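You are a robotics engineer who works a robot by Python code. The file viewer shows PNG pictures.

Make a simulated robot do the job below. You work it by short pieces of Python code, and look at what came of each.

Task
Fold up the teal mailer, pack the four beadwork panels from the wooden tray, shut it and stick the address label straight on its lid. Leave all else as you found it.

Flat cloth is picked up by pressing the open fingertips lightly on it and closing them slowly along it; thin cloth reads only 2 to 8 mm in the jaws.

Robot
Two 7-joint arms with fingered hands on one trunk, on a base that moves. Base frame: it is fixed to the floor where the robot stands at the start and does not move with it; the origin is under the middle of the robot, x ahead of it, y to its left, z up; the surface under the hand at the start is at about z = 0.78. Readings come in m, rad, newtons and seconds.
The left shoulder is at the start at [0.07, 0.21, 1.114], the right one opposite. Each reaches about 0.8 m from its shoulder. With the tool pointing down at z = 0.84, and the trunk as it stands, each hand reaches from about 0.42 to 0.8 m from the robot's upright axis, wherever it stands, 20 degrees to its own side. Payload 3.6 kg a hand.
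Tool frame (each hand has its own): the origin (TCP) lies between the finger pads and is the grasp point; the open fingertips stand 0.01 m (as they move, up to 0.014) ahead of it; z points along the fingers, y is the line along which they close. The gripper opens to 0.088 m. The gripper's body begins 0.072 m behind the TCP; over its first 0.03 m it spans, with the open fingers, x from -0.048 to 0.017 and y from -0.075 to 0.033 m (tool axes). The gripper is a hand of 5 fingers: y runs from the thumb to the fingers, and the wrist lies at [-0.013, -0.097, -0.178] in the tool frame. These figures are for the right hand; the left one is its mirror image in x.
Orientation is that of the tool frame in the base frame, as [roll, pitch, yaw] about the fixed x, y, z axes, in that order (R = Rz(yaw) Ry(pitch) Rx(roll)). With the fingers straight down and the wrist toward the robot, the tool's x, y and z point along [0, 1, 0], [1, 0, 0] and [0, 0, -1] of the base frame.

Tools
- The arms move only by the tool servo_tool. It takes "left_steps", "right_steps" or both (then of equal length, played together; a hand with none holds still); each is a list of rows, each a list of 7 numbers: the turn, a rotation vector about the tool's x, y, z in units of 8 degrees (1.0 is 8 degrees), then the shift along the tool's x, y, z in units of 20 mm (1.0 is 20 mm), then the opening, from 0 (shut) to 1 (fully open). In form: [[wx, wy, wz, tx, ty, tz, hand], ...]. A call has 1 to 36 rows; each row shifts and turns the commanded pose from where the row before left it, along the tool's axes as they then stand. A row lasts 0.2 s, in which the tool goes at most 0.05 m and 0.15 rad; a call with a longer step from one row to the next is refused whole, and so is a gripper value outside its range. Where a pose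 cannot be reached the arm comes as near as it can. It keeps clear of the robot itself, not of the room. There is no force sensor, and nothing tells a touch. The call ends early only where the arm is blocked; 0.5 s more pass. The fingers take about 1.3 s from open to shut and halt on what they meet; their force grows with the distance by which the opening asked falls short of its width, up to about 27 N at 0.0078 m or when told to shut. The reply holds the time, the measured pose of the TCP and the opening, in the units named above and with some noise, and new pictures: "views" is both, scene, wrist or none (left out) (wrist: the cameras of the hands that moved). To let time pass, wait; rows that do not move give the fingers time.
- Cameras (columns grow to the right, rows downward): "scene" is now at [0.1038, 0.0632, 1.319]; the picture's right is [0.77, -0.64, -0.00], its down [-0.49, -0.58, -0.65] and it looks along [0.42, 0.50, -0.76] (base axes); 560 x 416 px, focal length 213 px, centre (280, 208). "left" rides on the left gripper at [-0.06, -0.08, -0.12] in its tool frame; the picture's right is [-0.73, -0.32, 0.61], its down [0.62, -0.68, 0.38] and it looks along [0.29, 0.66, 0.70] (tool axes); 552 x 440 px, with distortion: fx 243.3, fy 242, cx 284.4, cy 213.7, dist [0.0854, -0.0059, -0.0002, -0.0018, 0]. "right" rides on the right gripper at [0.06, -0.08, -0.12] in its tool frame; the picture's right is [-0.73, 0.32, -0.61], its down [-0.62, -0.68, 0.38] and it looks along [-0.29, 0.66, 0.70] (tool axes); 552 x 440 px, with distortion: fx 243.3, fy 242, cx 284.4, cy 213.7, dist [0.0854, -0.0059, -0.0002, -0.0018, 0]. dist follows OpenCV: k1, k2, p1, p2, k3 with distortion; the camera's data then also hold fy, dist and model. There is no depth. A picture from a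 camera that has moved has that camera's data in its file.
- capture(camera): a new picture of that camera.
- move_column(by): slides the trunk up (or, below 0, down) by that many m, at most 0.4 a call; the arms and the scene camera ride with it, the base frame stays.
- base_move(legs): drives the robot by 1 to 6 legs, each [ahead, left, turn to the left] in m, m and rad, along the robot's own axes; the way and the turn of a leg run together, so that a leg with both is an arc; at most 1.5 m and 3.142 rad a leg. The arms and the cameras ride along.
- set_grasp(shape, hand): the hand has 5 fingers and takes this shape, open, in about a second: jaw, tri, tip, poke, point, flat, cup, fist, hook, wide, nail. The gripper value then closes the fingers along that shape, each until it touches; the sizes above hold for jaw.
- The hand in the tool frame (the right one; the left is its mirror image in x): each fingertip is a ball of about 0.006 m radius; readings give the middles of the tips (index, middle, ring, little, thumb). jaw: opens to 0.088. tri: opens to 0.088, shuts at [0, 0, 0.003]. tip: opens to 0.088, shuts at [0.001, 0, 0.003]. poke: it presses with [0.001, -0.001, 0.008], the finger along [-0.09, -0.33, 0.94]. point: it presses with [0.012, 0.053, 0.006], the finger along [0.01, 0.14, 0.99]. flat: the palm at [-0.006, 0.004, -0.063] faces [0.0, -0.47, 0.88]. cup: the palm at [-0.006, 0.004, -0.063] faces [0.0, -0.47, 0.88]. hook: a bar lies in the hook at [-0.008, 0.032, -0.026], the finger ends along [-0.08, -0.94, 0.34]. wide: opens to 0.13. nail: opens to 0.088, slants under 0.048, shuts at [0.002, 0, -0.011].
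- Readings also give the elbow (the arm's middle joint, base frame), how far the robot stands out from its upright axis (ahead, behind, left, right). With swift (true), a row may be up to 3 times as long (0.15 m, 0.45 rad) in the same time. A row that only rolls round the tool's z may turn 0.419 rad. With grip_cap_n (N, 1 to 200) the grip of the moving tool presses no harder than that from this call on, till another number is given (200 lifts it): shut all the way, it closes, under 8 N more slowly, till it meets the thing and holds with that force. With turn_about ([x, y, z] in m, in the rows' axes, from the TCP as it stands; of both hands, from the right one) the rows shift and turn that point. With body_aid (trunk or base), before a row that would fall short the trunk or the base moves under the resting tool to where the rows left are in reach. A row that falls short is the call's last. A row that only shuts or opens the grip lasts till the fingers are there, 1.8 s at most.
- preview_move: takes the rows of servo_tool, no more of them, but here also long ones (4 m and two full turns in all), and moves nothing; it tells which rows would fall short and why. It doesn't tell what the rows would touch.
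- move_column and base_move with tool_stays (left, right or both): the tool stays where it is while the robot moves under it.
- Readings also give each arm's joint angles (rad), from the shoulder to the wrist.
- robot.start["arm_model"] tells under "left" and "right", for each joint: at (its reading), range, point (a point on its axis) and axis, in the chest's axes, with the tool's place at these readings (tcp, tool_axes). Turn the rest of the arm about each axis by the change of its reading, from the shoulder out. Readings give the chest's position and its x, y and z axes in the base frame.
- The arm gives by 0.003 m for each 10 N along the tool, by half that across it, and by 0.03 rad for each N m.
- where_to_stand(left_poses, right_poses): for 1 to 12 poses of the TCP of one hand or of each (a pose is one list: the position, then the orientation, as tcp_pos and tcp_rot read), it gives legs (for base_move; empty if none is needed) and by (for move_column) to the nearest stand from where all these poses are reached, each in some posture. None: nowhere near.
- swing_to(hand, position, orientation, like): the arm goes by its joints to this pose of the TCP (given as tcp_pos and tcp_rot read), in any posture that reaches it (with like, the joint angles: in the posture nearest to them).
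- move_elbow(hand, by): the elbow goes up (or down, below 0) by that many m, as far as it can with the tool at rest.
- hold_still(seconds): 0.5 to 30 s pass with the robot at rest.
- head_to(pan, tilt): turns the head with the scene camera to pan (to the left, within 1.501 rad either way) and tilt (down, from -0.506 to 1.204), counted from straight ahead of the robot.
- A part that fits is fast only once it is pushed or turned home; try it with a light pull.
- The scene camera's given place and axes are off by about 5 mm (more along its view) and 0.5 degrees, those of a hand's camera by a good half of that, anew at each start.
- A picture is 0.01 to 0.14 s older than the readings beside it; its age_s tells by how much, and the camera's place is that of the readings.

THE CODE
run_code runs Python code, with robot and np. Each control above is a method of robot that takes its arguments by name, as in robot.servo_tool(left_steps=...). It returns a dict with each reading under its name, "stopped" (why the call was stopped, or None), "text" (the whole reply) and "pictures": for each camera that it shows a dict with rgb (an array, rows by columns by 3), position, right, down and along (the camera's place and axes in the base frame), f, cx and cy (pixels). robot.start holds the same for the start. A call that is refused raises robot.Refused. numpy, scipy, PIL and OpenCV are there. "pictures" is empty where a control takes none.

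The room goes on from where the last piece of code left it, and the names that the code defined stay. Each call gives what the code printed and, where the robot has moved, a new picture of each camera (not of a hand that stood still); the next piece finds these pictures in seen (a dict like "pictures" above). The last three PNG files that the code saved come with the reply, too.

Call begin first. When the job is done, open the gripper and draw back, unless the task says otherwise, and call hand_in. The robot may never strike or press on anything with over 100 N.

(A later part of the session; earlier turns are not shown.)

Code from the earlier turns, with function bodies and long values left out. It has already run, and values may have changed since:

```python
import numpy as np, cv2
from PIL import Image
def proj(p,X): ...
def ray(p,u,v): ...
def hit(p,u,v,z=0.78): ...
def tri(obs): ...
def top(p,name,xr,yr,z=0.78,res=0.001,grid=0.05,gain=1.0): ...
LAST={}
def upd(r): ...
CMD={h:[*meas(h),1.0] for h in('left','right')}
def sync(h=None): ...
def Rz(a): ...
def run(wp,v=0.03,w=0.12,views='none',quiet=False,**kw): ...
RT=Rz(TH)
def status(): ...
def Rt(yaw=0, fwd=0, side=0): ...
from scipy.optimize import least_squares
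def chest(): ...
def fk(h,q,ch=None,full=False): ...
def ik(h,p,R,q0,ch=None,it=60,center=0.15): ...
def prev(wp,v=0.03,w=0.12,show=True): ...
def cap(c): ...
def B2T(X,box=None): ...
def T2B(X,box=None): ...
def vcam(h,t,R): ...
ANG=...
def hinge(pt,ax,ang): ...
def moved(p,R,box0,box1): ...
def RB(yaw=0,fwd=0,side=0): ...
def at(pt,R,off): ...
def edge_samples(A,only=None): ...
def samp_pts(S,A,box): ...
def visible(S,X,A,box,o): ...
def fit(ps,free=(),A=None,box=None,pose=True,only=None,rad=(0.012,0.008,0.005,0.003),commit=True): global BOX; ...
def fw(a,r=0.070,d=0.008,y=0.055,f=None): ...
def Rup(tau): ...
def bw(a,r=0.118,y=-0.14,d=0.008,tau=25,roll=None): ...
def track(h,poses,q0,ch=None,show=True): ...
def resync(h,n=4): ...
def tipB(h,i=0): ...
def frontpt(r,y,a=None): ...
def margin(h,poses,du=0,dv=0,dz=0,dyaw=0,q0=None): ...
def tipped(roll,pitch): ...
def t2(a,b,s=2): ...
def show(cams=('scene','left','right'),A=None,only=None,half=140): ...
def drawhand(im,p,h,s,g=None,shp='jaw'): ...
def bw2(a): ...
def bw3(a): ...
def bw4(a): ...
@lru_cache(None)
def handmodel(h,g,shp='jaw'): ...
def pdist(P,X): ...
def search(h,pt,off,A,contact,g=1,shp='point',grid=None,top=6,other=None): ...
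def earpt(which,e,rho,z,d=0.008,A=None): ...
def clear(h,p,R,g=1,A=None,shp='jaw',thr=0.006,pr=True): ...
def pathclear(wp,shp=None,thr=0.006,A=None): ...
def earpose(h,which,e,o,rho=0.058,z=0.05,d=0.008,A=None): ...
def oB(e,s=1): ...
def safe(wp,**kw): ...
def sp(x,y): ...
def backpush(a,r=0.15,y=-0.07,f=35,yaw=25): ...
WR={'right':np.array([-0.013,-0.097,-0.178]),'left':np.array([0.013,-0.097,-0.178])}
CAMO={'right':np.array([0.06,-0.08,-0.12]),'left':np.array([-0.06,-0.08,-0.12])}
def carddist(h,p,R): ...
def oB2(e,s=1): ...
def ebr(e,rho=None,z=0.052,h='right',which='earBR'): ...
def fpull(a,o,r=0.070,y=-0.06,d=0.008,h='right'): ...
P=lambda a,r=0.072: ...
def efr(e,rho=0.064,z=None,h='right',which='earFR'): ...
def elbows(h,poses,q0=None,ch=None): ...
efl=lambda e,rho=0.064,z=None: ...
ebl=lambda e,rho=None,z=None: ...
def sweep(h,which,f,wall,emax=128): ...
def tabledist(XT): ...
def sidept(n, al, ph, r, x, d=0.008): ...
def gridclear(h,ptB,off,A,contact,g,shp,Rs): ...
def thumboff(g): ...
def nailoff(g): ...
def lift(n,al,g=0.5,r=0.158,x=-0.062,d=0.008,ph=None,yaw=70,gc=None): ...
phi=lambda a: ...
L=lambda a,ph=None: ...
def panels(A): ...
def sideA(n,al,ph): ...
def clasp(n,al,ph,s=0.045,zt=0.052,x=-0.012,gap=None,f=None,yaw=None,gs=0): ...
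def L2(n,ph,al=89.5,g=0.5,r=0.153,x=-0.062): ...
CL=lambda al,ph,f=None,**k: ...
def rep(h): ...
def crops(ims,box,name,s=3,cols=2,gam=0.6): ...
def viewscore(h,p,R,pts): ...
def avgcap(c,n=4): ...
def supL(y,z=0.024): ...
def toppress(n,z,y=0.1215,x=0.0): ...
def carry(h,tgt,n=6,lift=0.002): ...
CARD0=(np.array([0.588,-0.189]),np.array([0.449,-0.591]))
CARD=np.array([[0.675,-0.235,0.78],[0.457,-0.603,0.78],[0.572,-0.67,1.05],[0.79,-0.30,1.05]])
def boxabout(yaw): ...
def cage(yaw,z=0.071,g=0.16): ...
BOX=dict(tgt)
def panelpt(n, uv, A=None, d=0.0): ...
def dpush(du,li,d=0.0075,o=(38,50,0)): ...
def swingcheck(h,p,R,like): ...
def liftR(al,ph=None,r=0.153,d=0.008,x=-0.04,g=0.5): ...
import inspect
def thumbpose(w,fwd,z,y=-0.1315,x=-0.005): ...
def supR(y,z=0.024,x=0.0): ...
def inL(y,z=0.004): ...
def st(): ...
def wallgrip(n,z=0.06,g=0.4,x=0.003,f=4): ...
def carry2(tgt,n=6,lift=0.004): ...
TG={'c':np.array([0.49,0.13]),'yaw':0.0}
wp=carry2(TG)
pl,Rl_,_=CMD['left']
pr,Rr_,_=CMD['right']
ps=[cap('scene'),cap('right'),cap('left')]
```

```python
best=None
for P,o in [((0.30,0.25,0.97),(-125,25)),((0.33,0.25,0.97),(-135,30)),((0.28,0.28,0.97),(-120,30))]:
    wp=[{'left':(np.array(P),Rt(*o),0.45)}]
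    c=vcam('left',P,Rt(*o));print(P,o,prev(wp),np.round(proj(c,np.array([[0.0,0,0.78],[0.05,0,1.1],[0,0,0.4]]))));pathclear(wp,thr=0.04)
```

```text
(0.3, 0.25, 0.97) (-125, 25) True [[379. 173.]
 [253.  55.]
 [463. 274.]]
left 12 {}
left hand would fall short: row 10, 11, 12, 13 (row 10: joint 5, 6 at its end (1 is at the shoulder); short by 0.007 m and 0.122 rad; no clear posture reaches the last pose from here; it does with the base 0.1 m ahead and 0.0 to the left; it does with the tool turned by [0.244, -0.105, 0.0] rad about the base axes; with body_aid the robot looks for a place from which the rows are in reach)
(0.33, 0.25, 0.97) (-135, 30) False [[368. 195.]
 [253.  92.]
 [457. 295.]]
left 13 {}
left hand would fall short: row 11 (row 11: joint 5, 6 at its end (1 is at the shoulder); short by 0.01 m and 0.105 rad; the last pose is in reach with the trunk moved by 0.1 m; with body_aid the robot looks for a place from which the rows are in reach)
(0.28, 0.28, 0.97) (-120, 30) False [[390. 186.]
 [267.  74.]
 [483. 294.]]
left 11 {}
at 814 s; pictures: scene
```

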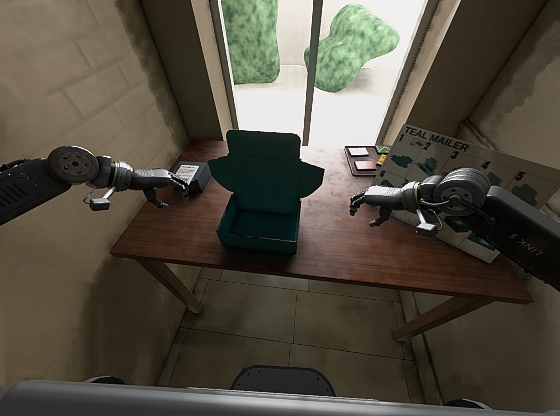

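```python
safe([{'left':(np.array((0.30,0.25,0.97)),Rt(-125,25),0.45)}])
p=avgcap('left',2)
im=np.array(Image.fromarray((255*(p['rgb']/255.)**0.6).astype('uint8')).resize((1104,880),Image.BICUBIC))
b=RT.T@np.r_[LAST['robot x, y, heading'][:2],0];print(b)
for dx,col in [(0,(255,0,0)),(0.1,(255,255,0)),(0.2,(0,255,0))]:
    for z in np.arange(0.2,1.25,0.1):
        uv=proj(p,b+[dx,0,z])*2+0.5;cv2.circle(im,(int(uv[0]),int(uv[1])),3,col,-1)
        if dx==0.2: cv2.putText(im,'%.1f'%z,(int(uv[0])+4,int(uv[1])),0,0.45,col,1)
Image.fromarray(im).save('d.png');pbody=p;print(p['position'])
```

```text
left at [0.3019 0.2539 0.9697] err mm [ 1.9  3.9 -0.3] deg [ 0.4 -0.4  2. ] w 0.0388
[-0.06525889 -0.00536998  0.        ]
[0.31946882 0.38423461 1.04698692]
at 818 s; pictures: scene, left, d.png
```

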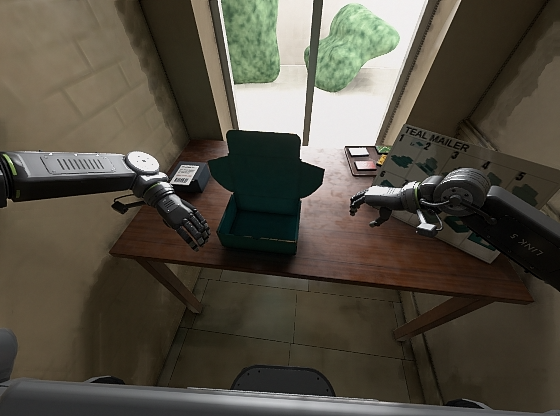

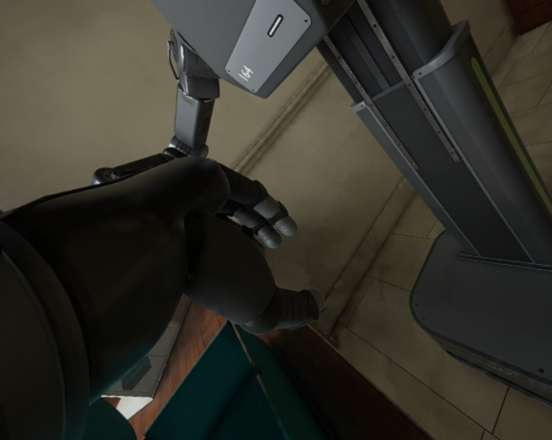

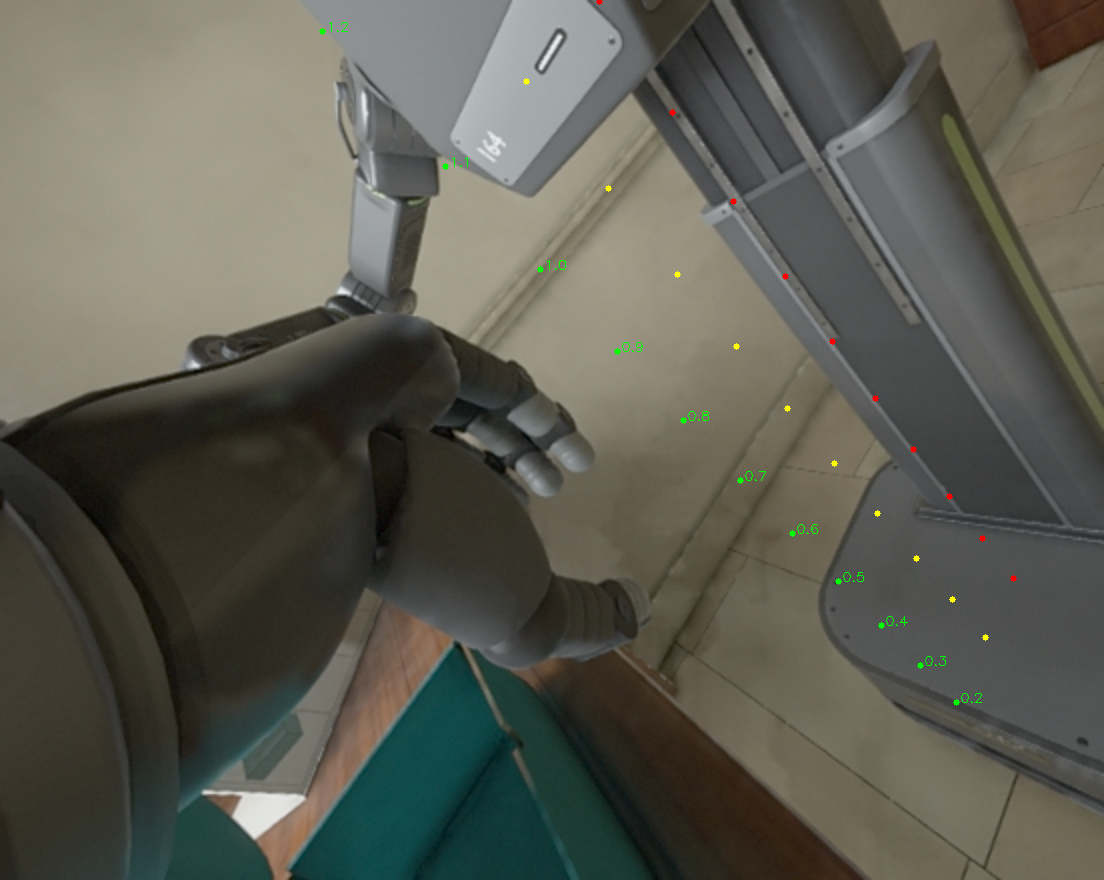

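```python
print(WR,CAMO)
def base():
    b=LAST['robot x, y, heading'];c=RT.T@np.r_[b[:2],0];return c[0],c[1],np.degrees(b[2])-21
print(base(),chest())
def R2T(p,b=None):
    b=b or base();return np.array([b[0],b[1],0])+Rz(b[2])@np.asarray(p,float)
safe([{'left':(np.array((0.33,0.27,1.0)),Rt(-60,10),0.45)}])
yb=base()[2]
wp=[{'right':(R2T([0.36,-0.25,0.97]),Rt(yb+30,10),0.3)},{'right':(R2T([0.28,-0.30,0.85]),Rt(yb+10,0),0.3)},{'right':(R2T([0.20,-0.30,0.58]),Rt(yb,-10),0.3)}]
print(prev(wp,0.05,0.14));pathclear(wp,thr=0.0);print([np.round(w['right'][0],2) for w in wp])
```

```text
{'right': array([-0.013, -0.097, -0.178]), 'left': array([ 0.013, -0.097, -0.178])} {'right': array([ 0.06, -0.08, -0.12]), 'left': array([-0.06, -0.08, -0.12])}
(np.float64(-0.06525889493042143), np.float64(-0.005369975089347817), np.float64(4.66850922186088)) (array([-6.22034115e-02, -7.58682326e-04,  1.19590000e+00]), array([[ 9.96442505e-01, -8.38780895e-02,  2.42639723e-03],
       [ 8.38780895e-02,  9.96442505e-01,  4.61081860e-04],
       [-2.40000000e-03, -2.00000000e-04,  1.00000000e+00]]))
left at [0.3321 0.2734 1.0001] err mm [2.1 3.4 0.1] deg [ 0.5 -0.5  2. ] w 0.0388
right hand would fall short: row 4 (row 4: joint 6, 7 at its end (1 is at the shoulder); short by 0.032 m and 0.122 rad; another posture of the arm reaches the last pose; with body_aid the robot looks for a place from which the rows are in reach)
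False
right 39 {'middle-table': (-212, 38), 'index-table': (-211, 38), 'ring-table': (-209, 38), 'thumb-table': (-205, 38), 'little-table': (-196, 38), 'thenar-table': (-164, 38), 'palm-table': (-152, 38), 'wrist-table': (-106, 38), 'cam-table': (-80, 38)}
[array([ 0.31, -0.23,  0.97]), array([ 0.24, -0.28,  0.85]), array([ 0.16, -0.29,  0.58])]
at 820 s; pictures: scene, left
```

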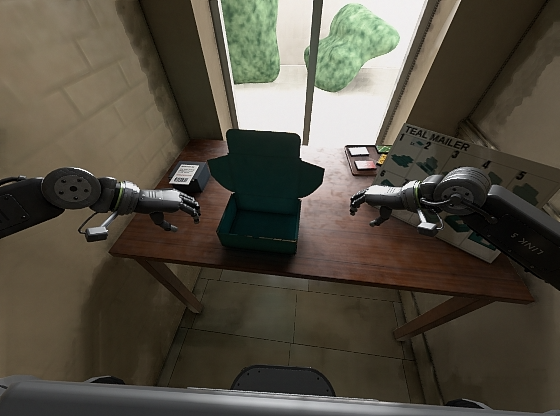

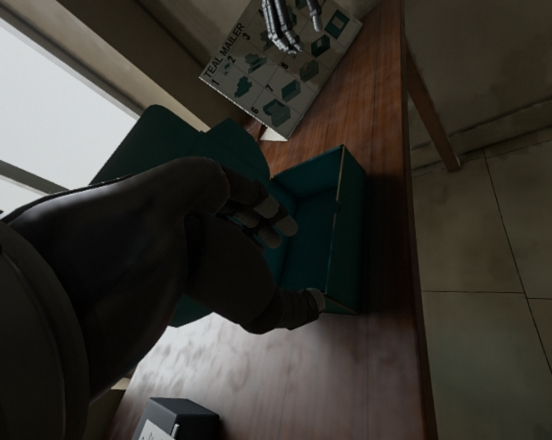

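```python
sync('left')
for q in [[0,0.15,0,0.5,0,0,0],[0.1,0.2,-0.5,0.6,0,0,0.5],[0.0,0.25,-0.3,0.8,-0.5,0.3,1.0],[-0.1,0.25,0,1.0,-0.8,0.4,1.5]]:
    p,R,pts,_=fk('right',np.array(q),None,True);print(q,np.round(p,3),'z',np.round(R[:,2],2),'y',np.round(R[:,1],2),'elbow',np.round(pts[3],2),'wrist',np.round(pts[5],2),'cam',np.round(p+R@CAMO['right'],2))
wp=[{'right':(np.array([0.27,-0.22,0.95]),Rt(65,25),0.3)}]
print(prev(wp));safe(wp);status()
```

```text
[0, 0.15, 0, 0.5, 0, 0, 0] [ 0.244 -0.289  0.434] z [-0.13 -0.16 -0.98] y [ 0.99  0.06 -0.14] elbow [ 0.06 -0.25  0.89] wrist [ 0.17 -0.28  0.62] cam [ 0.18 -0.22  0.55]
[0.1, 0.2, -0.5, 0.6, 0, 0, 0.5] [ 0.317 -0.181  0.465] z [-0.03  0.06 -1.  ] y [ 0.99  0.17 -0.02] elbow [ 0.08 -0.25  0.89] wrist [ 0.23 -0.22  0.64] cam [ 0.23 -0.14  0.59]
[0.0, 0.25, -0.3, 0.8, -0.5, 0.3, 1.0] [ 0.367 -0.177  0.532] z [ 0.24  0.31 -0.92] y [0.95 0.13 0.29] elbow [ 0.06 -0.27  0.89] wrist [ 0.24 -0.26  0.66] cam [ 0.25 -0.17  0.64]
[-0.1, 0.25, 0, 1.0, -0.8, 0.4, 1.5] [ 0.4   -0.229  0.597] z [ 0.39  0.48 -0.79] y [ 0.92 -0.17  0.35] elbow [ 0.03 -0.28  0.9 ] wrist [ 0.24 -0.31  0.7 ] cam [ 0.28 -0.22  0.69]
True
right at [ 0.2721 -0.2203  0.9507] err mm [ 2.1 -0.3  0.7] deg [-0.2  0.  -0.2] w 0.0258
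left [0.3321 0.2732 1.    ] z [ 0.1  -0.14 -0.99] y [ 0.52 -0.84  0.17] w 0.0388 jaw q [2.014, 1.473, -2.155, 2.152, 1.993, -0.71, -0.674] elbow [0.017 0.523 1.205]
right [ 0.2721 -0.2203  0.9507] z [ 0.18  0.38 -0.91] y [0.39 0.82 0.42] w 0.0258 jaw q [0.724, 1.843, -1.365, 2.36, -0.197, 0.363, 1.236] elbow [ 0.014 -0.508  1.238]
base [-0.065 -0.005  0.   ] 4.7 chest z 1.1943 out [0.474, 0.267, 0.581, 0.579]
at 822 s; pictures: scene, right
```

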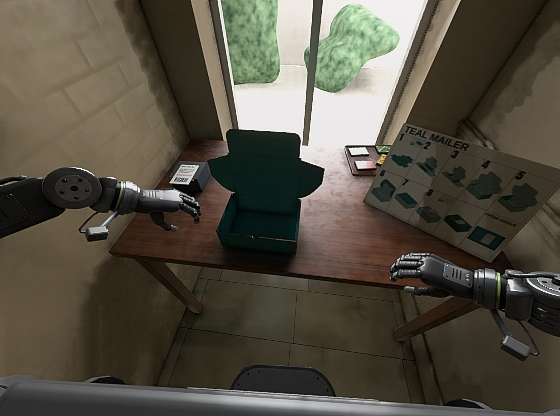

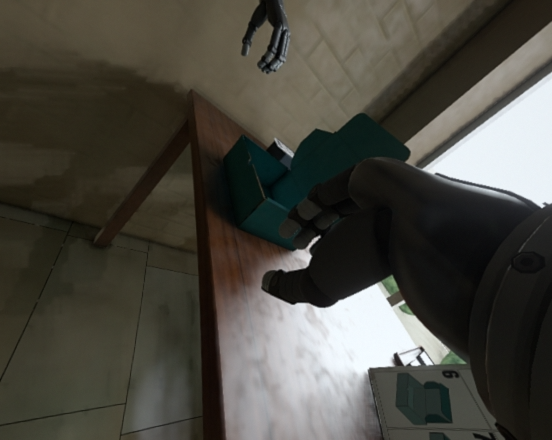

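```python
wp=[{'right':(np.array([0.20,-0.26,0.85]),Rt(65,20),0.3)},{'right':(np.array([0.16,-0.27,0.68]),Rt(55,10),0.3)},{'right':(np.array([0.12,-0.27,0.52]),Rt(45,-10),0.3)}]
if prev(wp,0.04,0.14):
    safe(wp,v=0.04);status()
```

```text
right at [ 0.1232 -0.2708  0.5205] err mm [ 3.2 -0.8  0.5] deg [-0.1 -0.2  0.1] w 0.0259
left [0.3317 0.2735 1.    ] z [ 0.1  -0.14 -0.99] y [ 0.52 -0.84  0.17] w 0.0388 jaw q [2.007, 1.471, -2.161, 2.154, 1.99, -0.702, -0.679] elbow [0.015 0.521 1.206]
right [ 0.1232 -0.2708  0.5205] z [-0.12 -0.13 -0.98] y [ 0.7   0.7  -0.17] w 0.0259 jaw q [0.398, 0.866, -2.044, 1.353, 2.056, 0.466, -0.977] elbow [ 0.11  -0.414  0.991]
base [-0.065 -0.005  0.   ] 4.7 chest z 1.1969 out [0.474, 0.267, 0.581, 0.499]
at 826 s; pictures: scene, right
```

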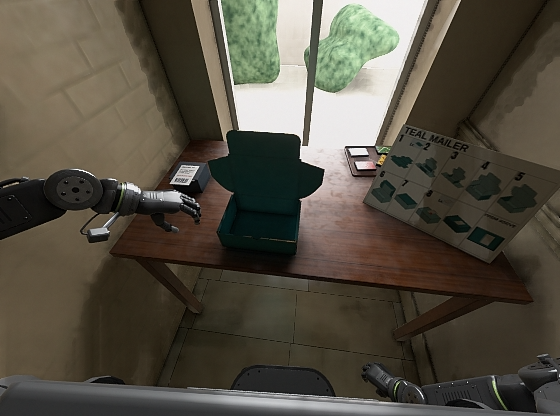

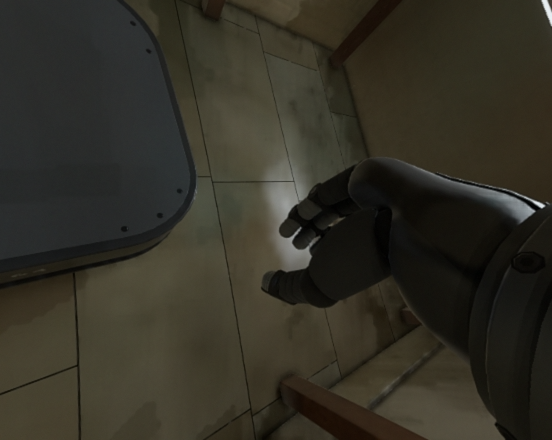

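```python
p=cap('right');print('leg R',hit(p,288,385,0.0),'leg L',hit(p,212,15,0.0),'base corner',hit(p,192,195,0.22))
r=upd(robot.move_elbow(hand='right',by=-0.1));sync('right')
r=upd(robot.move_column(by=0.09));sync('left');sync('right');status()
def arm_pts(h,q,ch=None):
    p,R,pts,_=fk(h,q,ch,True);return p,R,pts
def chest_at(b,z): return np.array([b[0],b[1],z]),Rz(b[2])
for b,z in [((0.29,-0.12,-50),1.2),((0.29,-0.15,-50),1.2),((0.29,-0.15,-60),1.15),((0.29,-0.18,-45),1.15)]:
    ch=chest_at(b,z);print(b,z)
    for P in [(0.91,-0.275),(1.02,-0.255),(0.89,-0.39),(1.0,-0.38)]:
        q,e,mg,el=ik('left',[*P,0.795],Rt(-95,0),np.array([1.3,0.6,-1.5,1.0,1.5,-0.7,-0.5]),ch,it=80)
        print('  ',P,np.round(q,2),round(e,3),round(mg,2),np.round(el,2))
```

```text
leg R [ 4.01966942e-01 -6.08977077e-01  1.11022302e-16] leg L [0.39594015 0.57463121 0.        ] base corner [ 0.15940256 -0.13332043  0.22      ]
left [0.3324 0.2736 1.0893] z [ 0.1  -0.14 -0.99] y [ 0.52 -0.84  0.17] w 0.0388 jaw q [1.957, 1.473, -2.108, 2.152, 1.984, -0.705, -0.677] elbow [0.018 0.52  1.292]
right [ 0.1208 -0.2718  0.6111] z [-0.12 -0.13 -0.98] y [ 0.7   0.7  -0.17] w 0.0259 jaw q [0.019, 0.906, -1.429, 1.354, 2.089, 0.237, -1.337] elbow [ 0.048 -0.428  1.074]
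base [-0.065 -0.005  0.   ] 4.7 chest z 1.2867 out [0.474, 0.267, 0.581, 0.499]
(0.29, -0.12, -50) 1.2
   (0.91, -0.275) [ 0.79  1.1  -1.19  1.29  1.9  -0.7  -0.97] 0.0 0.71 [0.77 0.04 1.09]
   (1.02, -0.255) [ 1.06  0.64 -0.93  0.11  1.92 -1.17 -1.66] 0.005 0.07 [ 0.77 -0.11  1.09]
   (0.89, -0.39) [ 0.94  0.8  -1.25  1.1   1.71 -0.73 -0.78] 0.0 0.69 [ 0.77 -0.06  1.07]
   (1.0, -0.38) [ 1.13  0.43 -1.06  0.08  1.93 -1.05 -1.49] 0.029 0.04 [ 0.75 -0.18  1.09]
(0.29, -0.15, -50) 1.2
   (0.91, -0.275) [ 0.73  1.17 -1.17  1.33  1.97 -0.68 -1.03] 0.0 0.73 [0.77 0.03 1.1 ]
   (1.02, -0.255) [ 0.98  0.76 -0.97  0.29  1.99 -1.15 -1.61] 0.0 0.25 [ 0.78 -0.1   1.08]
   (0.89, -0.39) [ 0.91  0.9  -1.25  1.2   1.74 -0.7  -0.78] 0.0 0.71 [ 0.78 -0.06  1.08]
   (1.0, -0.38) [ 1.1   0.5  -1.01  0.14  1.9  -1.06 -1.5 ] 0.016 0.11 [ 0.76 -0.18  1.09]
(0.29, -0.15, -60) 1.15
   (0.91, -0.275) [ 0.81  1.54 -1.38  1.55  2.25 -0.56 -1.11] 0.0 0.61 [0.79 0.02 1.13]
   (1.02, -0.255) [ 0.7   1.27 -0.99  0.86  2.25 -1.01 -1.4 ] 0.0 0.41 [ 0.8  -0.04  1.07]
   (0.89, -0.39) [ 0.91  1.27 -1.3   1.47  1.82 -0.63 -0.67] 0.0 0.78 [ 0.8  -0.05  1.08]
   (1.0, -0.38) [ 0.94  1.02 -1.08  0.78  2.   -0.97 -1.18] 0.0 0.45 [ 0.8  -0.11  1.05]
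(0.29, -0.18, -45) 1.15
   (0.91, -0.275) [ 0.89  1.2  -1.24  1.43  1.93 -0.78 -0.96] 0.0 0.64 [0.76 0.04 1.07]
   (1.02, -0.255) [ 1.05  0.88 -1.15  0.6   2.05 -1.14 -1.44] 0.0 0.27 [ 0.78 -0.06  1.05]
   (0.89, -0.39) [ 1.03  0.93 -1.31  1.32  1.72 -0.78 -0.7 ] 0.0 0.63 [ 0.78 -0.05  1.05]
   (1.0, -0.38) [ 1.17  0.53 -1.1   0.29  1.88 -1.12 -1.38] 0.0 0.25 [ 0.76 -0.17  1.06]
at 829 s; pictures: scene, right, left
```

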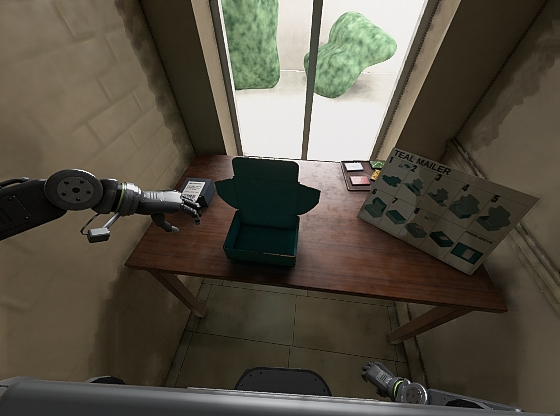

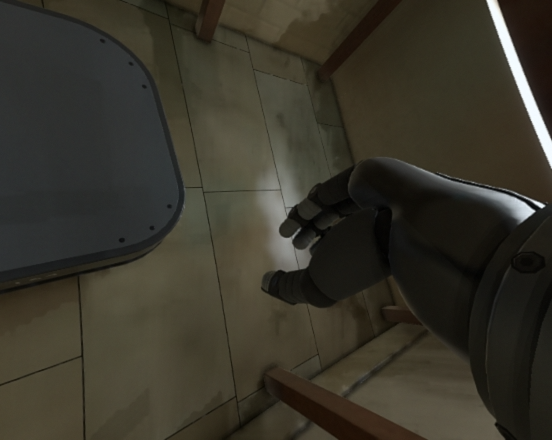

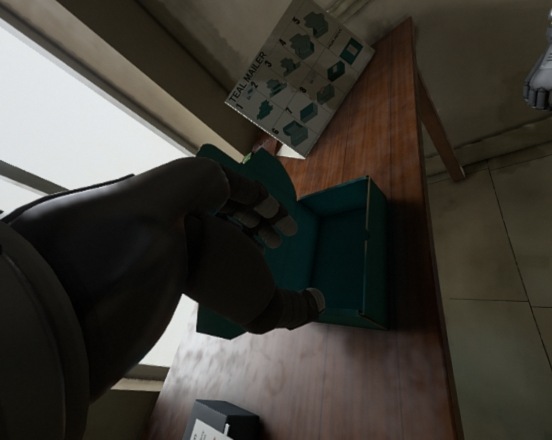

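```python
print('wood thing',hit(pbody,520,34,0.0),hit(pbody,550,28,0.0))
b=base()
def symtri(p,uvL,uvR):
    def f(x): return np.r_[proj(p,R2T([x[0],x[1],x[2]],b))-uvL,proj(p,R2T([x[0],-x[1],x[2]],b))-uvR]
    s=least_squares(f,[-0.05,0.08,0.8]);return np.round(s.x,3),np.round(s.fun,1)
print('column top front',symtri(pbody,np.array([826,150])/2,np.array([703,215])/2))
print('chest bottom front',symtri(pbody,np.array([640,82])/2,np.array([528,196])/2))
for z in (0.85,0.88,0.9): print('col left back',Rz(-b[2])@(hit(pbody,468,21,z)-[b[0],b[1],0]), Rz(-b[2])@(hit(pbody,452,38,z)-[b[0],b[1],0]))
print(robot.base_move.__doc__)
```

```text
wood thing [-2.16864316 -0.70964751  0.        ] [-2.04131192 -0.52660891  0.        ]
column top front (array([-0.036,  0.073,  0.888]), array([-0.4, -0.7,  0.5,  1. ]))
chest bottom front (array([0.112, 0.089, 1.041]), array([-0.8, -0.7,  1.1,  1.1]))
col left back [-0.25119329  0.07025387  0.85      ] [-0.2127369   0.05594189  0.85      ]
col left back [-0.14972493  0.1139301   0.88      ] [-0.11712523  0.10179775  0.88      ]
col left back [-0.08207935  0.14304758  0.9       ] [-0.05338412  0.13236832  0.9       ]
None
at 829 s; pictures: none, as the robot has not moved
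```

```python
def drive(u=None,v=None,yaw=None,turn_first=True):
    b=base();u=b[0] if u is None else u;v=b[1] if v is None else v;yaw=b[2] if yaw is None else yaw
    dy=np.radians(yaw-b[2]);d=Rz(-(yaw if turn_first else b[2]))@np.array([u-b[0],v-b[1],0])
    T_=[[0.0,0.0,float(dy)]] if abs(dy)>0.01 else [];M_=[[float(d[0]),float(d[1]),0.0]] if np.linalg.norm(d)>0.003 else []
    r=upd(robot.base_move(legs=T_+M_ if turn_first else M_+T_));sync('left');sync('right')
    print('drive',r['stopped'],np.round(base(),3),'out',LAST['stands out']);return r
yb=base()[2]
safe([{'left':(R2T([0.40,0.25,1.18]),Rt(yb-50,10),0.6)}])
drive(0.05,-0.15,-60)
r=upd(robot.head_to(pan=0.85,tilt=0.85))
status()
```

```text
left at [0.3128 0.2763 1.1814] err mm [-0.4 -0.1  1.4] deg [0.  0.1 0.4] w 0.0509
drive None [ 4.8000e-02 -1.4800e-01 -6.0534e+01] out [0.458, 0.267, 0.584, 0.499]
left [ 0.4596 -0.3758  1.1816] z [-0.06 -0.16 -0.99] y [-0.34 -0.93  0.17] w 0.0509 jaw q [2.107, 1.588, -1.899, 2.302, 1.834, -0.923, -0.178] elbow [0.544 0.026 1.292]
right [-0.1189 -0.4306  0.6098] z [-0.16  0.06 -0.98] y [ 0.92 -0.34 -0.17] w 0.0259 jaw q [0.017, 0.906, -1.429, 1.353, 2.087, 0.237, -1.337] elbow [-0.29  -0.431  1.076]
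base [ 0.048 -0.148  0.   ] -60.5 chest z 1.2859 out [0.457, 0.267, 0.584, 0.499]
at 837 s; pictures: scene, right, left
```

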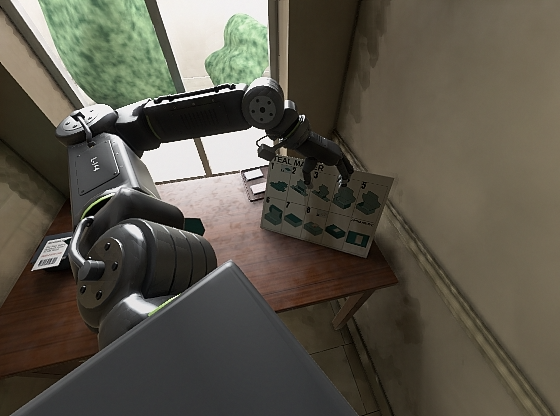

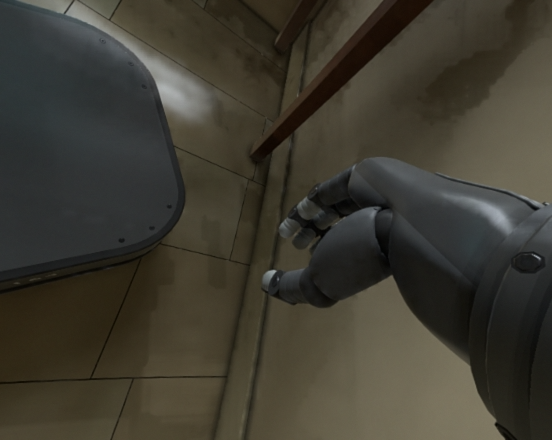

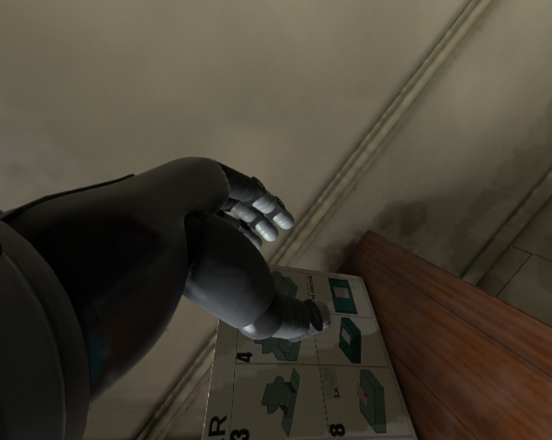

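```python
wp=[{'left':(np.array([0.65,-0.16,1.15]),Rt(-90,0),0.6)}]
safe(wp,v=0.04)
drive(0.25,-0.17,-60)
status()
def big(p,name,s=2,gam=0.65,box=None):
    im=Image.fromarray((255*(np.asarray(p['rgb'])/255.)**gam).astype('uint8'))
    if box: im=im.crop(box)
    im.resize((im.width*s,im.height*s),Image.BICUBIC).save(name)
big(cap('left'),'a.png');big(cap('scene'),'b.png')
```

```text
left at [ 0.6494 -0.1579  1.1495] err mm [-0.6  2.1 -0.5] deg [-0.3  0.1 -0.1] w 0.0508
drive None [  0.248  -0.171 -60.305] out [0.366, 0.267, 0.63, 0.497]
left [ 0.8495 -0.1815  1.1503] z [-0. -0. -1.] y [ 0. -1.  0.] w 0.0508 jaw q [1.644, 2.068, -1.485, 1.883, 2.011, -1.23, -0.742] elbow [0.657 0.115 1.284]
right [ 0.083  -0.4522  0.6101] z [-0.16  0.05 -0.99] y [ 0.93 -0.34 -0.17] w 0.0259 jaw q [0.007, 0.892, -1.41, 1.332, 2.058, 0.227, -1.316] elbow [-0.087 -0.45   1.072]
base [ 0.248 -0.171  0.   ] -60.3 chest z 1.289 out [0.366, 0.267, 0.63, 0.497]
at 841 s; pictures: scene, right, left, a.png, b.png
```

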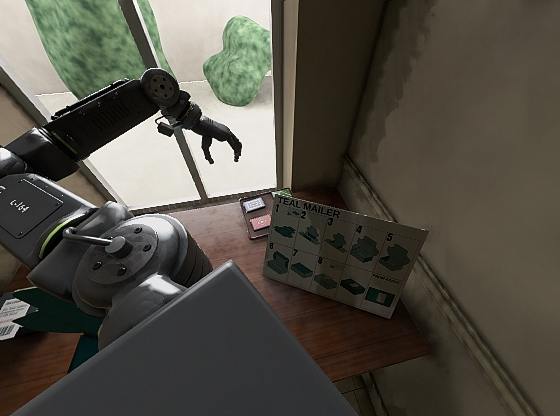

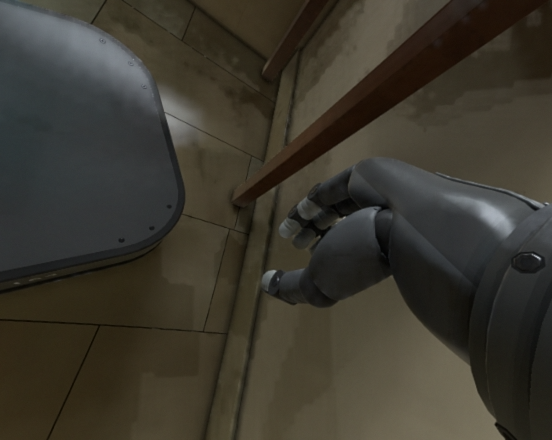

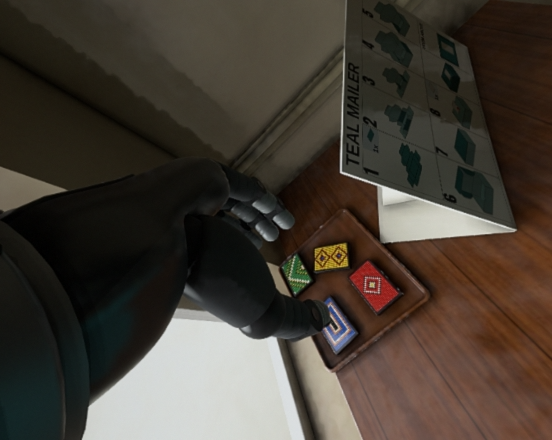

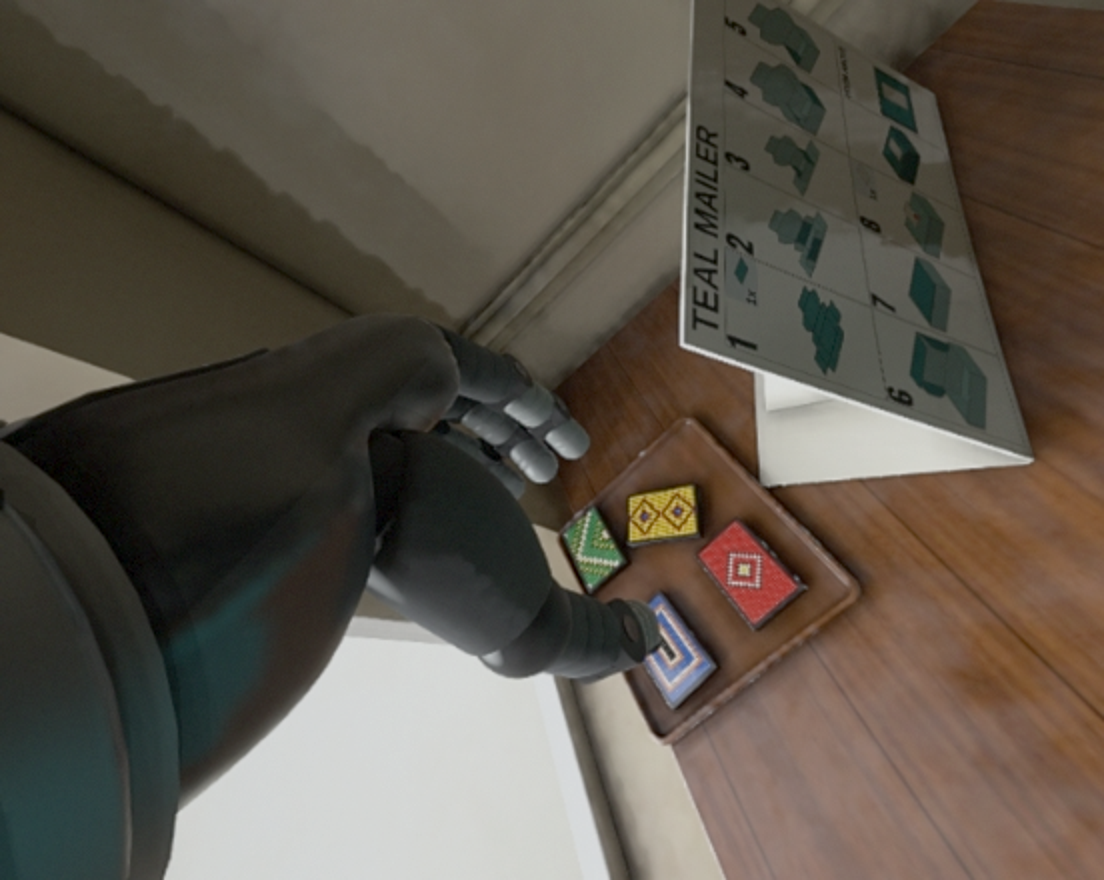

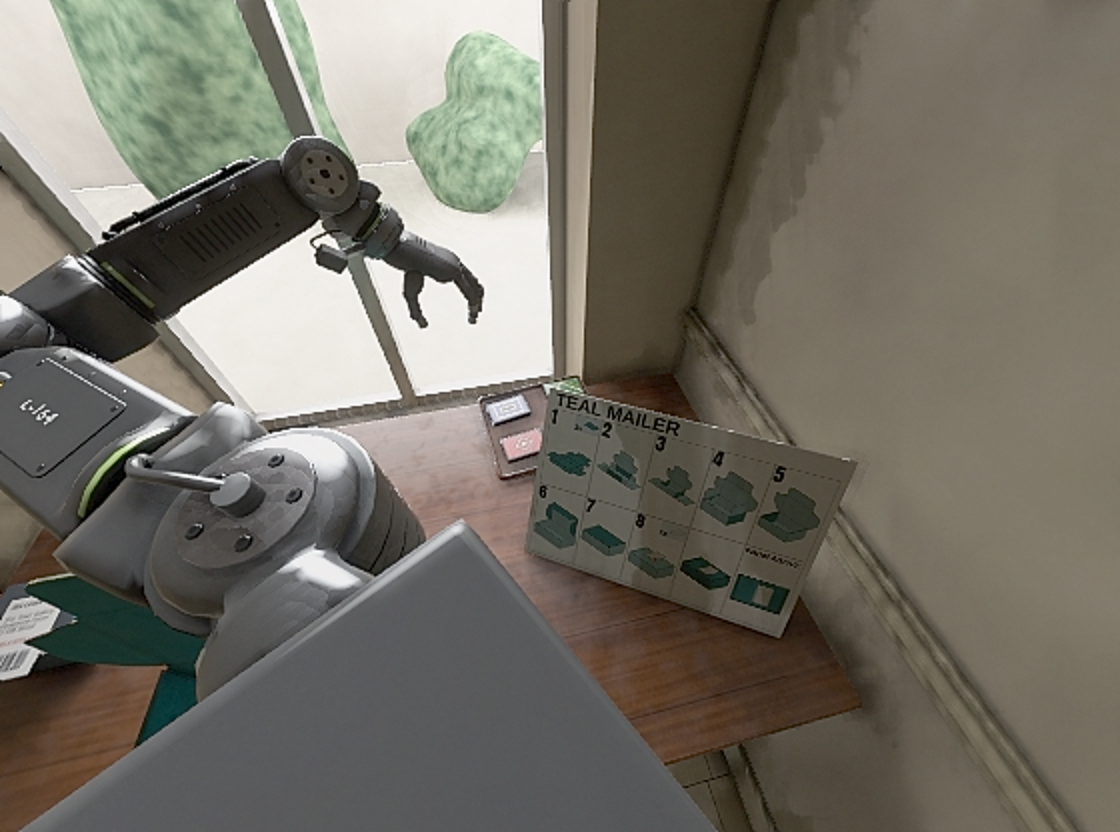

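```python
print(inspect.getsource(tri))
V1=avgcap('left',2);Sc=cap('scene')
def tri2(*obs):
    A=np.zeros((3,3));b_=np.zeros(3);ds=[]
    for p,(u,v) in obs:
        d=ray(p,u,v);d=d/np.linalg.norm(d);M=np.eye(3)-np.outer(d,d);A+=M;b_+=M@p['position']
    X=np.linalg.solve(A,b_);return np.round(X,4),[np.round(proj(p,X)-uv,1) for p,uv in obs]
print('TL',tri2((V1,(683/2,345/2)),(Sc,(551/2,388/2))))
print('BL',tri2((V1,(1032/2,461/2)),(Sc,(525/2,553/2))),hit(V1,516,230.5,0.782))
print('BR',tri2((V1,(935/2,92/2)),(Sc,(781/2,636/2))),hit(Sc,390.5,318,0.782))
print('TR',hit(Sc,429,230,1.04),'foot rear left',hit(V1,381,243,0.782))
top(V1,'a.png',(0.6,1.15),(-0.6,-0.1),z=0.797,res=0.0006,gain=1.4)
wp=[{'left':(np.array([0.93,-0.19,1.03]),Rt(-90,0),0.9)}]
print(prev(wp))
```

```text
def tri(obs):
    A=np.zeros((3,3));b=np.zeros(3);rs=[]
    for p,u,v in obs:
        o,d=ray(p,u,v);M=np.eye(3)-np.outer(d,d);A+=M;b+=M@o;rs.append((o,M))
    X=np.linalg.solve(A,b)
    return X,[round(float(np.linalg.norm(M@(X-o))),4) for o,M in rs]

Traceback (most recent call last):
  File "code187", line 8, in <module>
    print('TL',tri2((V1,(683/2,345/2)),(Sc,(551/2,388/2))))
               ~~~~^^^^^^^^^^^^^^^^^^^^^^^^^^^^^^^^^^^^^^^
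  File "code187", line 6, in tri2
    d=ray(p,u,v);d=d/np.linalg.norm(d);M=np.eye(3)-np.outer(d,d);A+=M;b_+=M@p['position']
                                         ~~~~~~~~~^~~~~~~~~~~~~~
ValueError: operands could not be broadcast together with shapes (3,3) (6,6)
at 841 s; pictures: none, as the robot has not moved
```

```python
def tri2(*obs):
    X,r=tri([(p,*uv) for p,uv in obs]);return np.round(X,4),r
print('TL',tri2((V1,(683/2,345/2)),(Sc,(551/2,388/2))))
print('BL',tri2((V1,(1032/2,461/2)),(Sc,(525/2,553/2))),hit(V1,516,230.5,0.782))
print('BR',tri2((V1,(935/2,92/2)),(Sc,(781/2,636/2))),hit(Sc,390.5,318,0.782))
print('TR',hit(Sc,429,230,1.04),'foot rear left',hit(V1,381,243,0.782))
top(V1,'a.png',(0.6,1.15),(-0.6,-0.1),z=0.797,res=0.0006,gain=1.4)
wp=[{'left':(np.array([0.93,-0.19,1.03]),Rt(-90,0),0.9)}]
print(prev(wp))
```

```text
TL (array([ 0.7976, -0.3132,  1.0428]), [0.0004, 0.0004])
BL (array([ 0.6676, -0.2355,  0.7784]), [0.0003, 0.0003]) [ 0.66843816 -0.23424285  0.782     ]
BR (array([ 0.4509, -0.5936,  0.7896]), [0.0023, 0.0023]) [ 0.45319287 -0.59981899  0.782     ]
TR [ 0.58596917 -0.67990123  1.04      ] foot rear left [ 0.83249336 -0.33233822  0.782     ]
True
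at 841 s; pictures: scene, a.png
```

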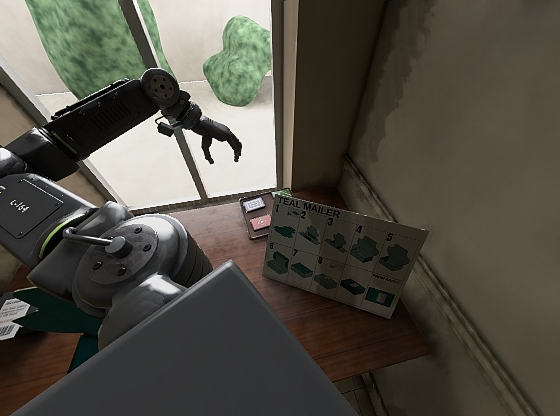

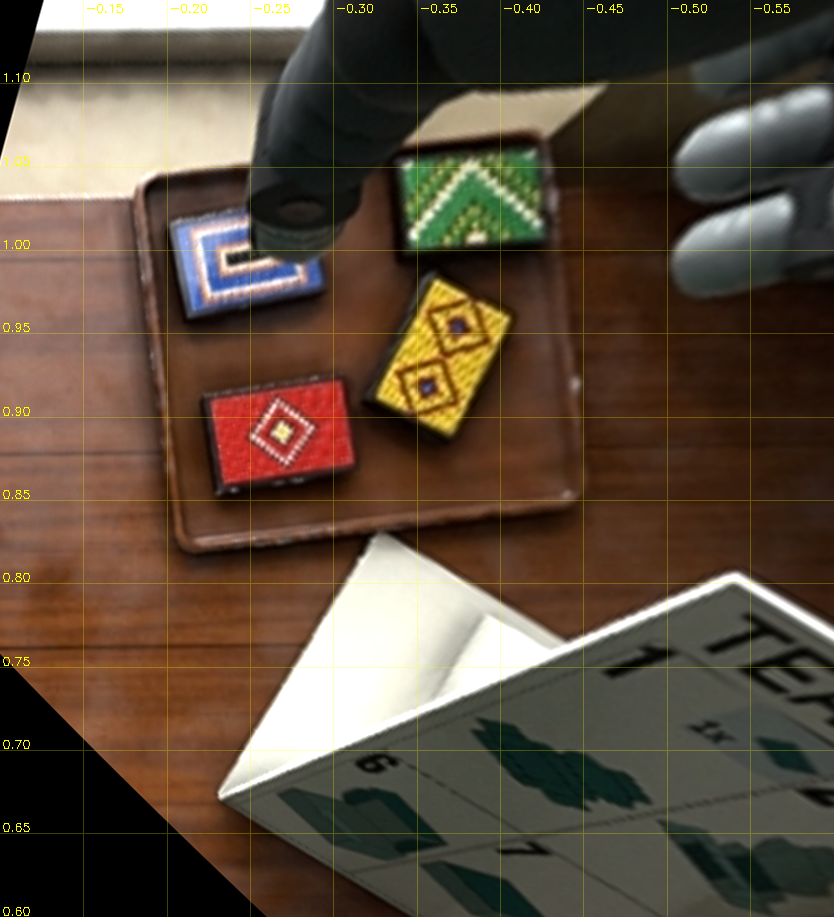

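```python
CARD=np.array([[0.668,-0.235,0.78],[0.452,-0.598,0.78],[0.582,-0.676,1.043],[0.798,-0.313,1.043]])
def armpts(h,q,ch=None):
    p,R,pts,_=fk(h,q,ch,True);X=[];r=[]
    for a,b_,ra,rb in[(pts[1],pts[3],0.058,0.062),(pts[3],pts[5],0.055,0.045),(pts[5],p+R@np.array([0,-0.03,-0.09]),0.045,0.035)]:
        for t in np.linspace(0,1,9): X.append(a*(1-t)+b_*t);r.append(ra*(1-t)+rb*t)
    X.append(p+R@CAMO[h]);r.append(0.025)
    return np.array(X),np.array(r),p,R
def armclear(h,q,ch=None):
    X,r,p,R=armpts(h,q,ch);S,N=handmodel(h,1.0,'jaw');XH=np.vstack([X,p+S[:,:3]@R.T]);rr=np.r_[r,S[:,3]]
    dc=pdist(CARD,XH)-rr;XB=T2B(X)
    db=np.min([pdist(P,XB)-r for n,P in panels(ANG).items() if not n.startswith('slot')],0)
    return round(float(dc.min()),3),int(dc.argmin()),round(float(db.min()),3),int(db.argmin())
def nowclear(h='left'): return armclear(h,np.array(LAST[h+'_joint angles']))
print(nowclear())
safe([{'left':(np.array([1.0,-0.17,1.06]),Rt(-90,0),1.0)}],v=0.04);print(nowclear())
r=upd(robot.move_column(by=-0.08));sync('left');sync('right');print(nowclear());status()
V2=avgcap('left',2)
big(V2,'a.png')
```

```text
(0.135, 36, 0.123, 6)
left at [ 1.0013 -0.1709  1.0594] err mm [ 1.3 -0.9 -0.6] deg [-0.2  0.5 -0.1] w 0.0813
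(0.21, 36, 0.142, 5)
(0.209, 28, 0.072, 5)
left [ 1.0009 -0.1717  0.9796] z [-0. -0. -1.] y [ 0. -1.  0.] w 0.0813 jaw q [1.63, 1.644, -1.819, 1.019, 2.302, -1.19, -1.325] elbow [0.74  0.017 1.205]
right [ 0.0843 -0.4539  0.5315] z [-0.16  0.05 -0.98] y [ 0.92 -0.34 -0.17] w 0.0259 jaw q [0.012, 0.895, -1.417, 1.333, 2.061, 0.229, -1.316] elbow [-0.087 -0.449  0.994]
base [ 0.248 -0.171  0.   ] -60.3 chest z 1.2103 out [0.438, 0.267, 0.772, 0.496]
at 845 s; pictures: scene, right, left, a.png
```

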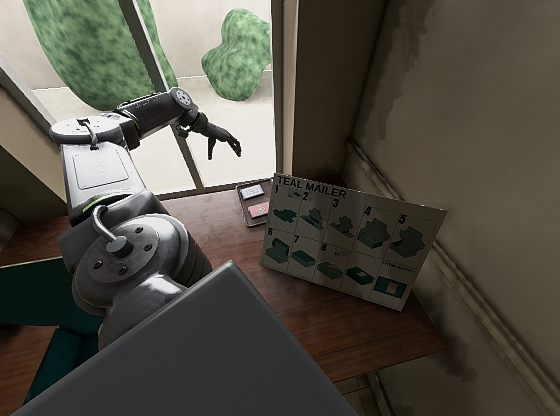

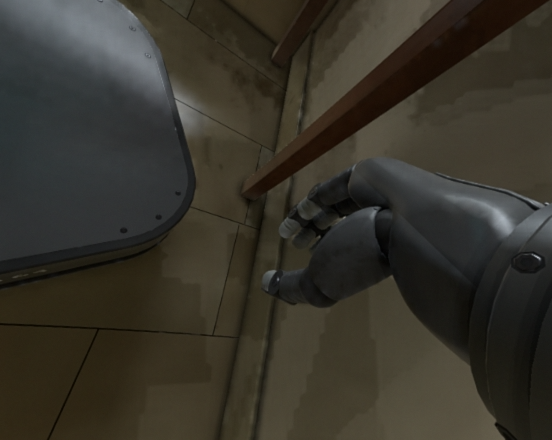

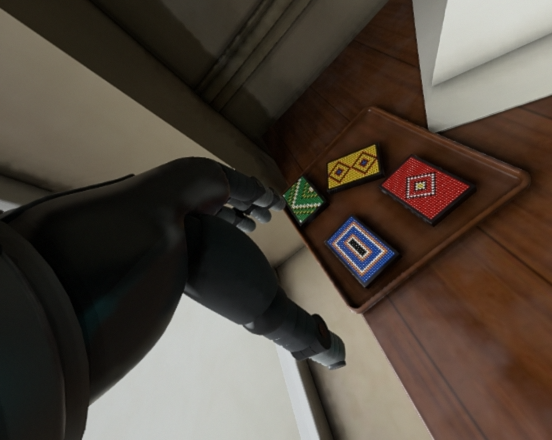

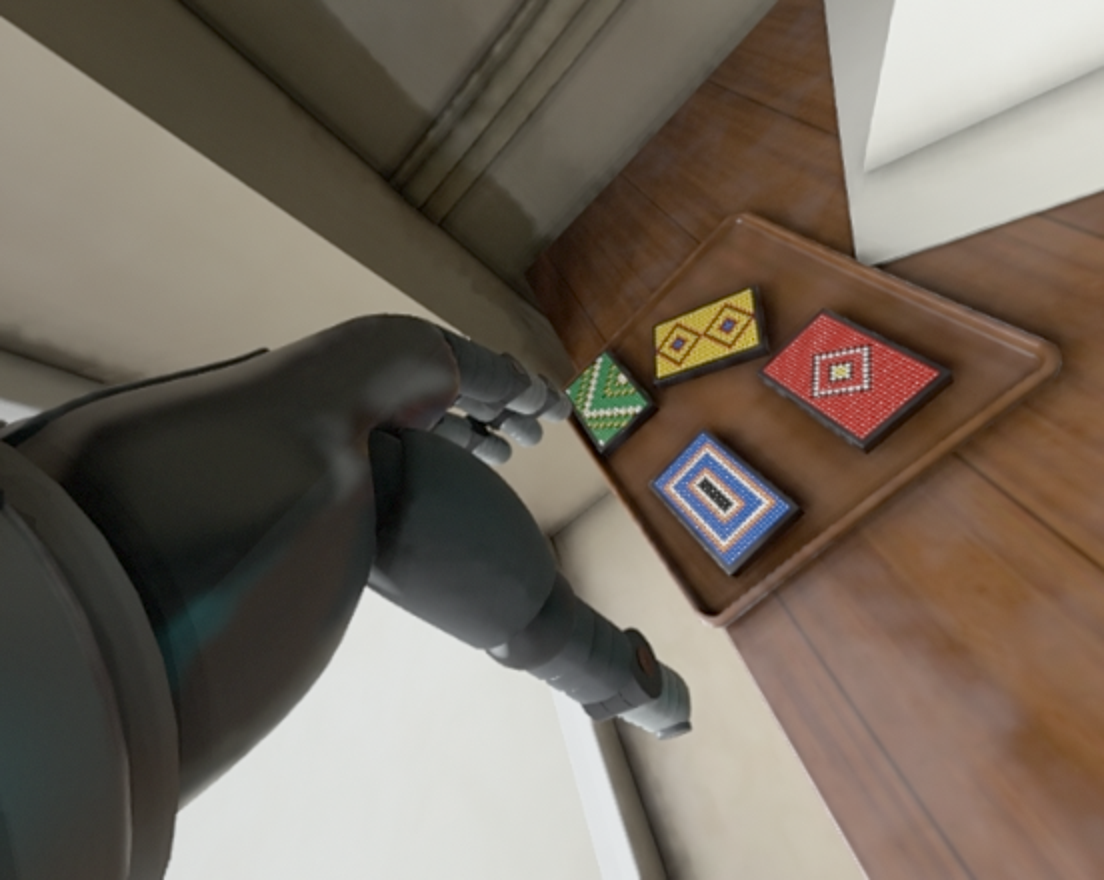

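```python
wp=[{'left':(np.array([1.01,-0.29,0.91]),Rt(-80,0),1.0)}]
q,e,mg,el=ik('left',*wp[0]['left'][:2],np.array(LAST['left_joint angles']));print(e,mg,armclear('left',q))
safe(wp,v=0.03);print(nowclear())
V3=avgcap('left',3)
big(V3,'a.png',4,0.6,(230,90,530,350))
big(V2,'b.png',4,0.6,(260,100,540,330))
```

```text
1.26396026608016e-16 0.5602869237318959 (0.14, 27, 0.093, 5)
left at [ 1.0088 -0.2877  0.9086] err mm [-1.2  2.3 -1.4] deg [ 0.1 -0.1 -0.1] w 0.0813
(0.139, 27, 0.099, 5)
at 849 s; pictures: scene, left, a.png, b.png
```

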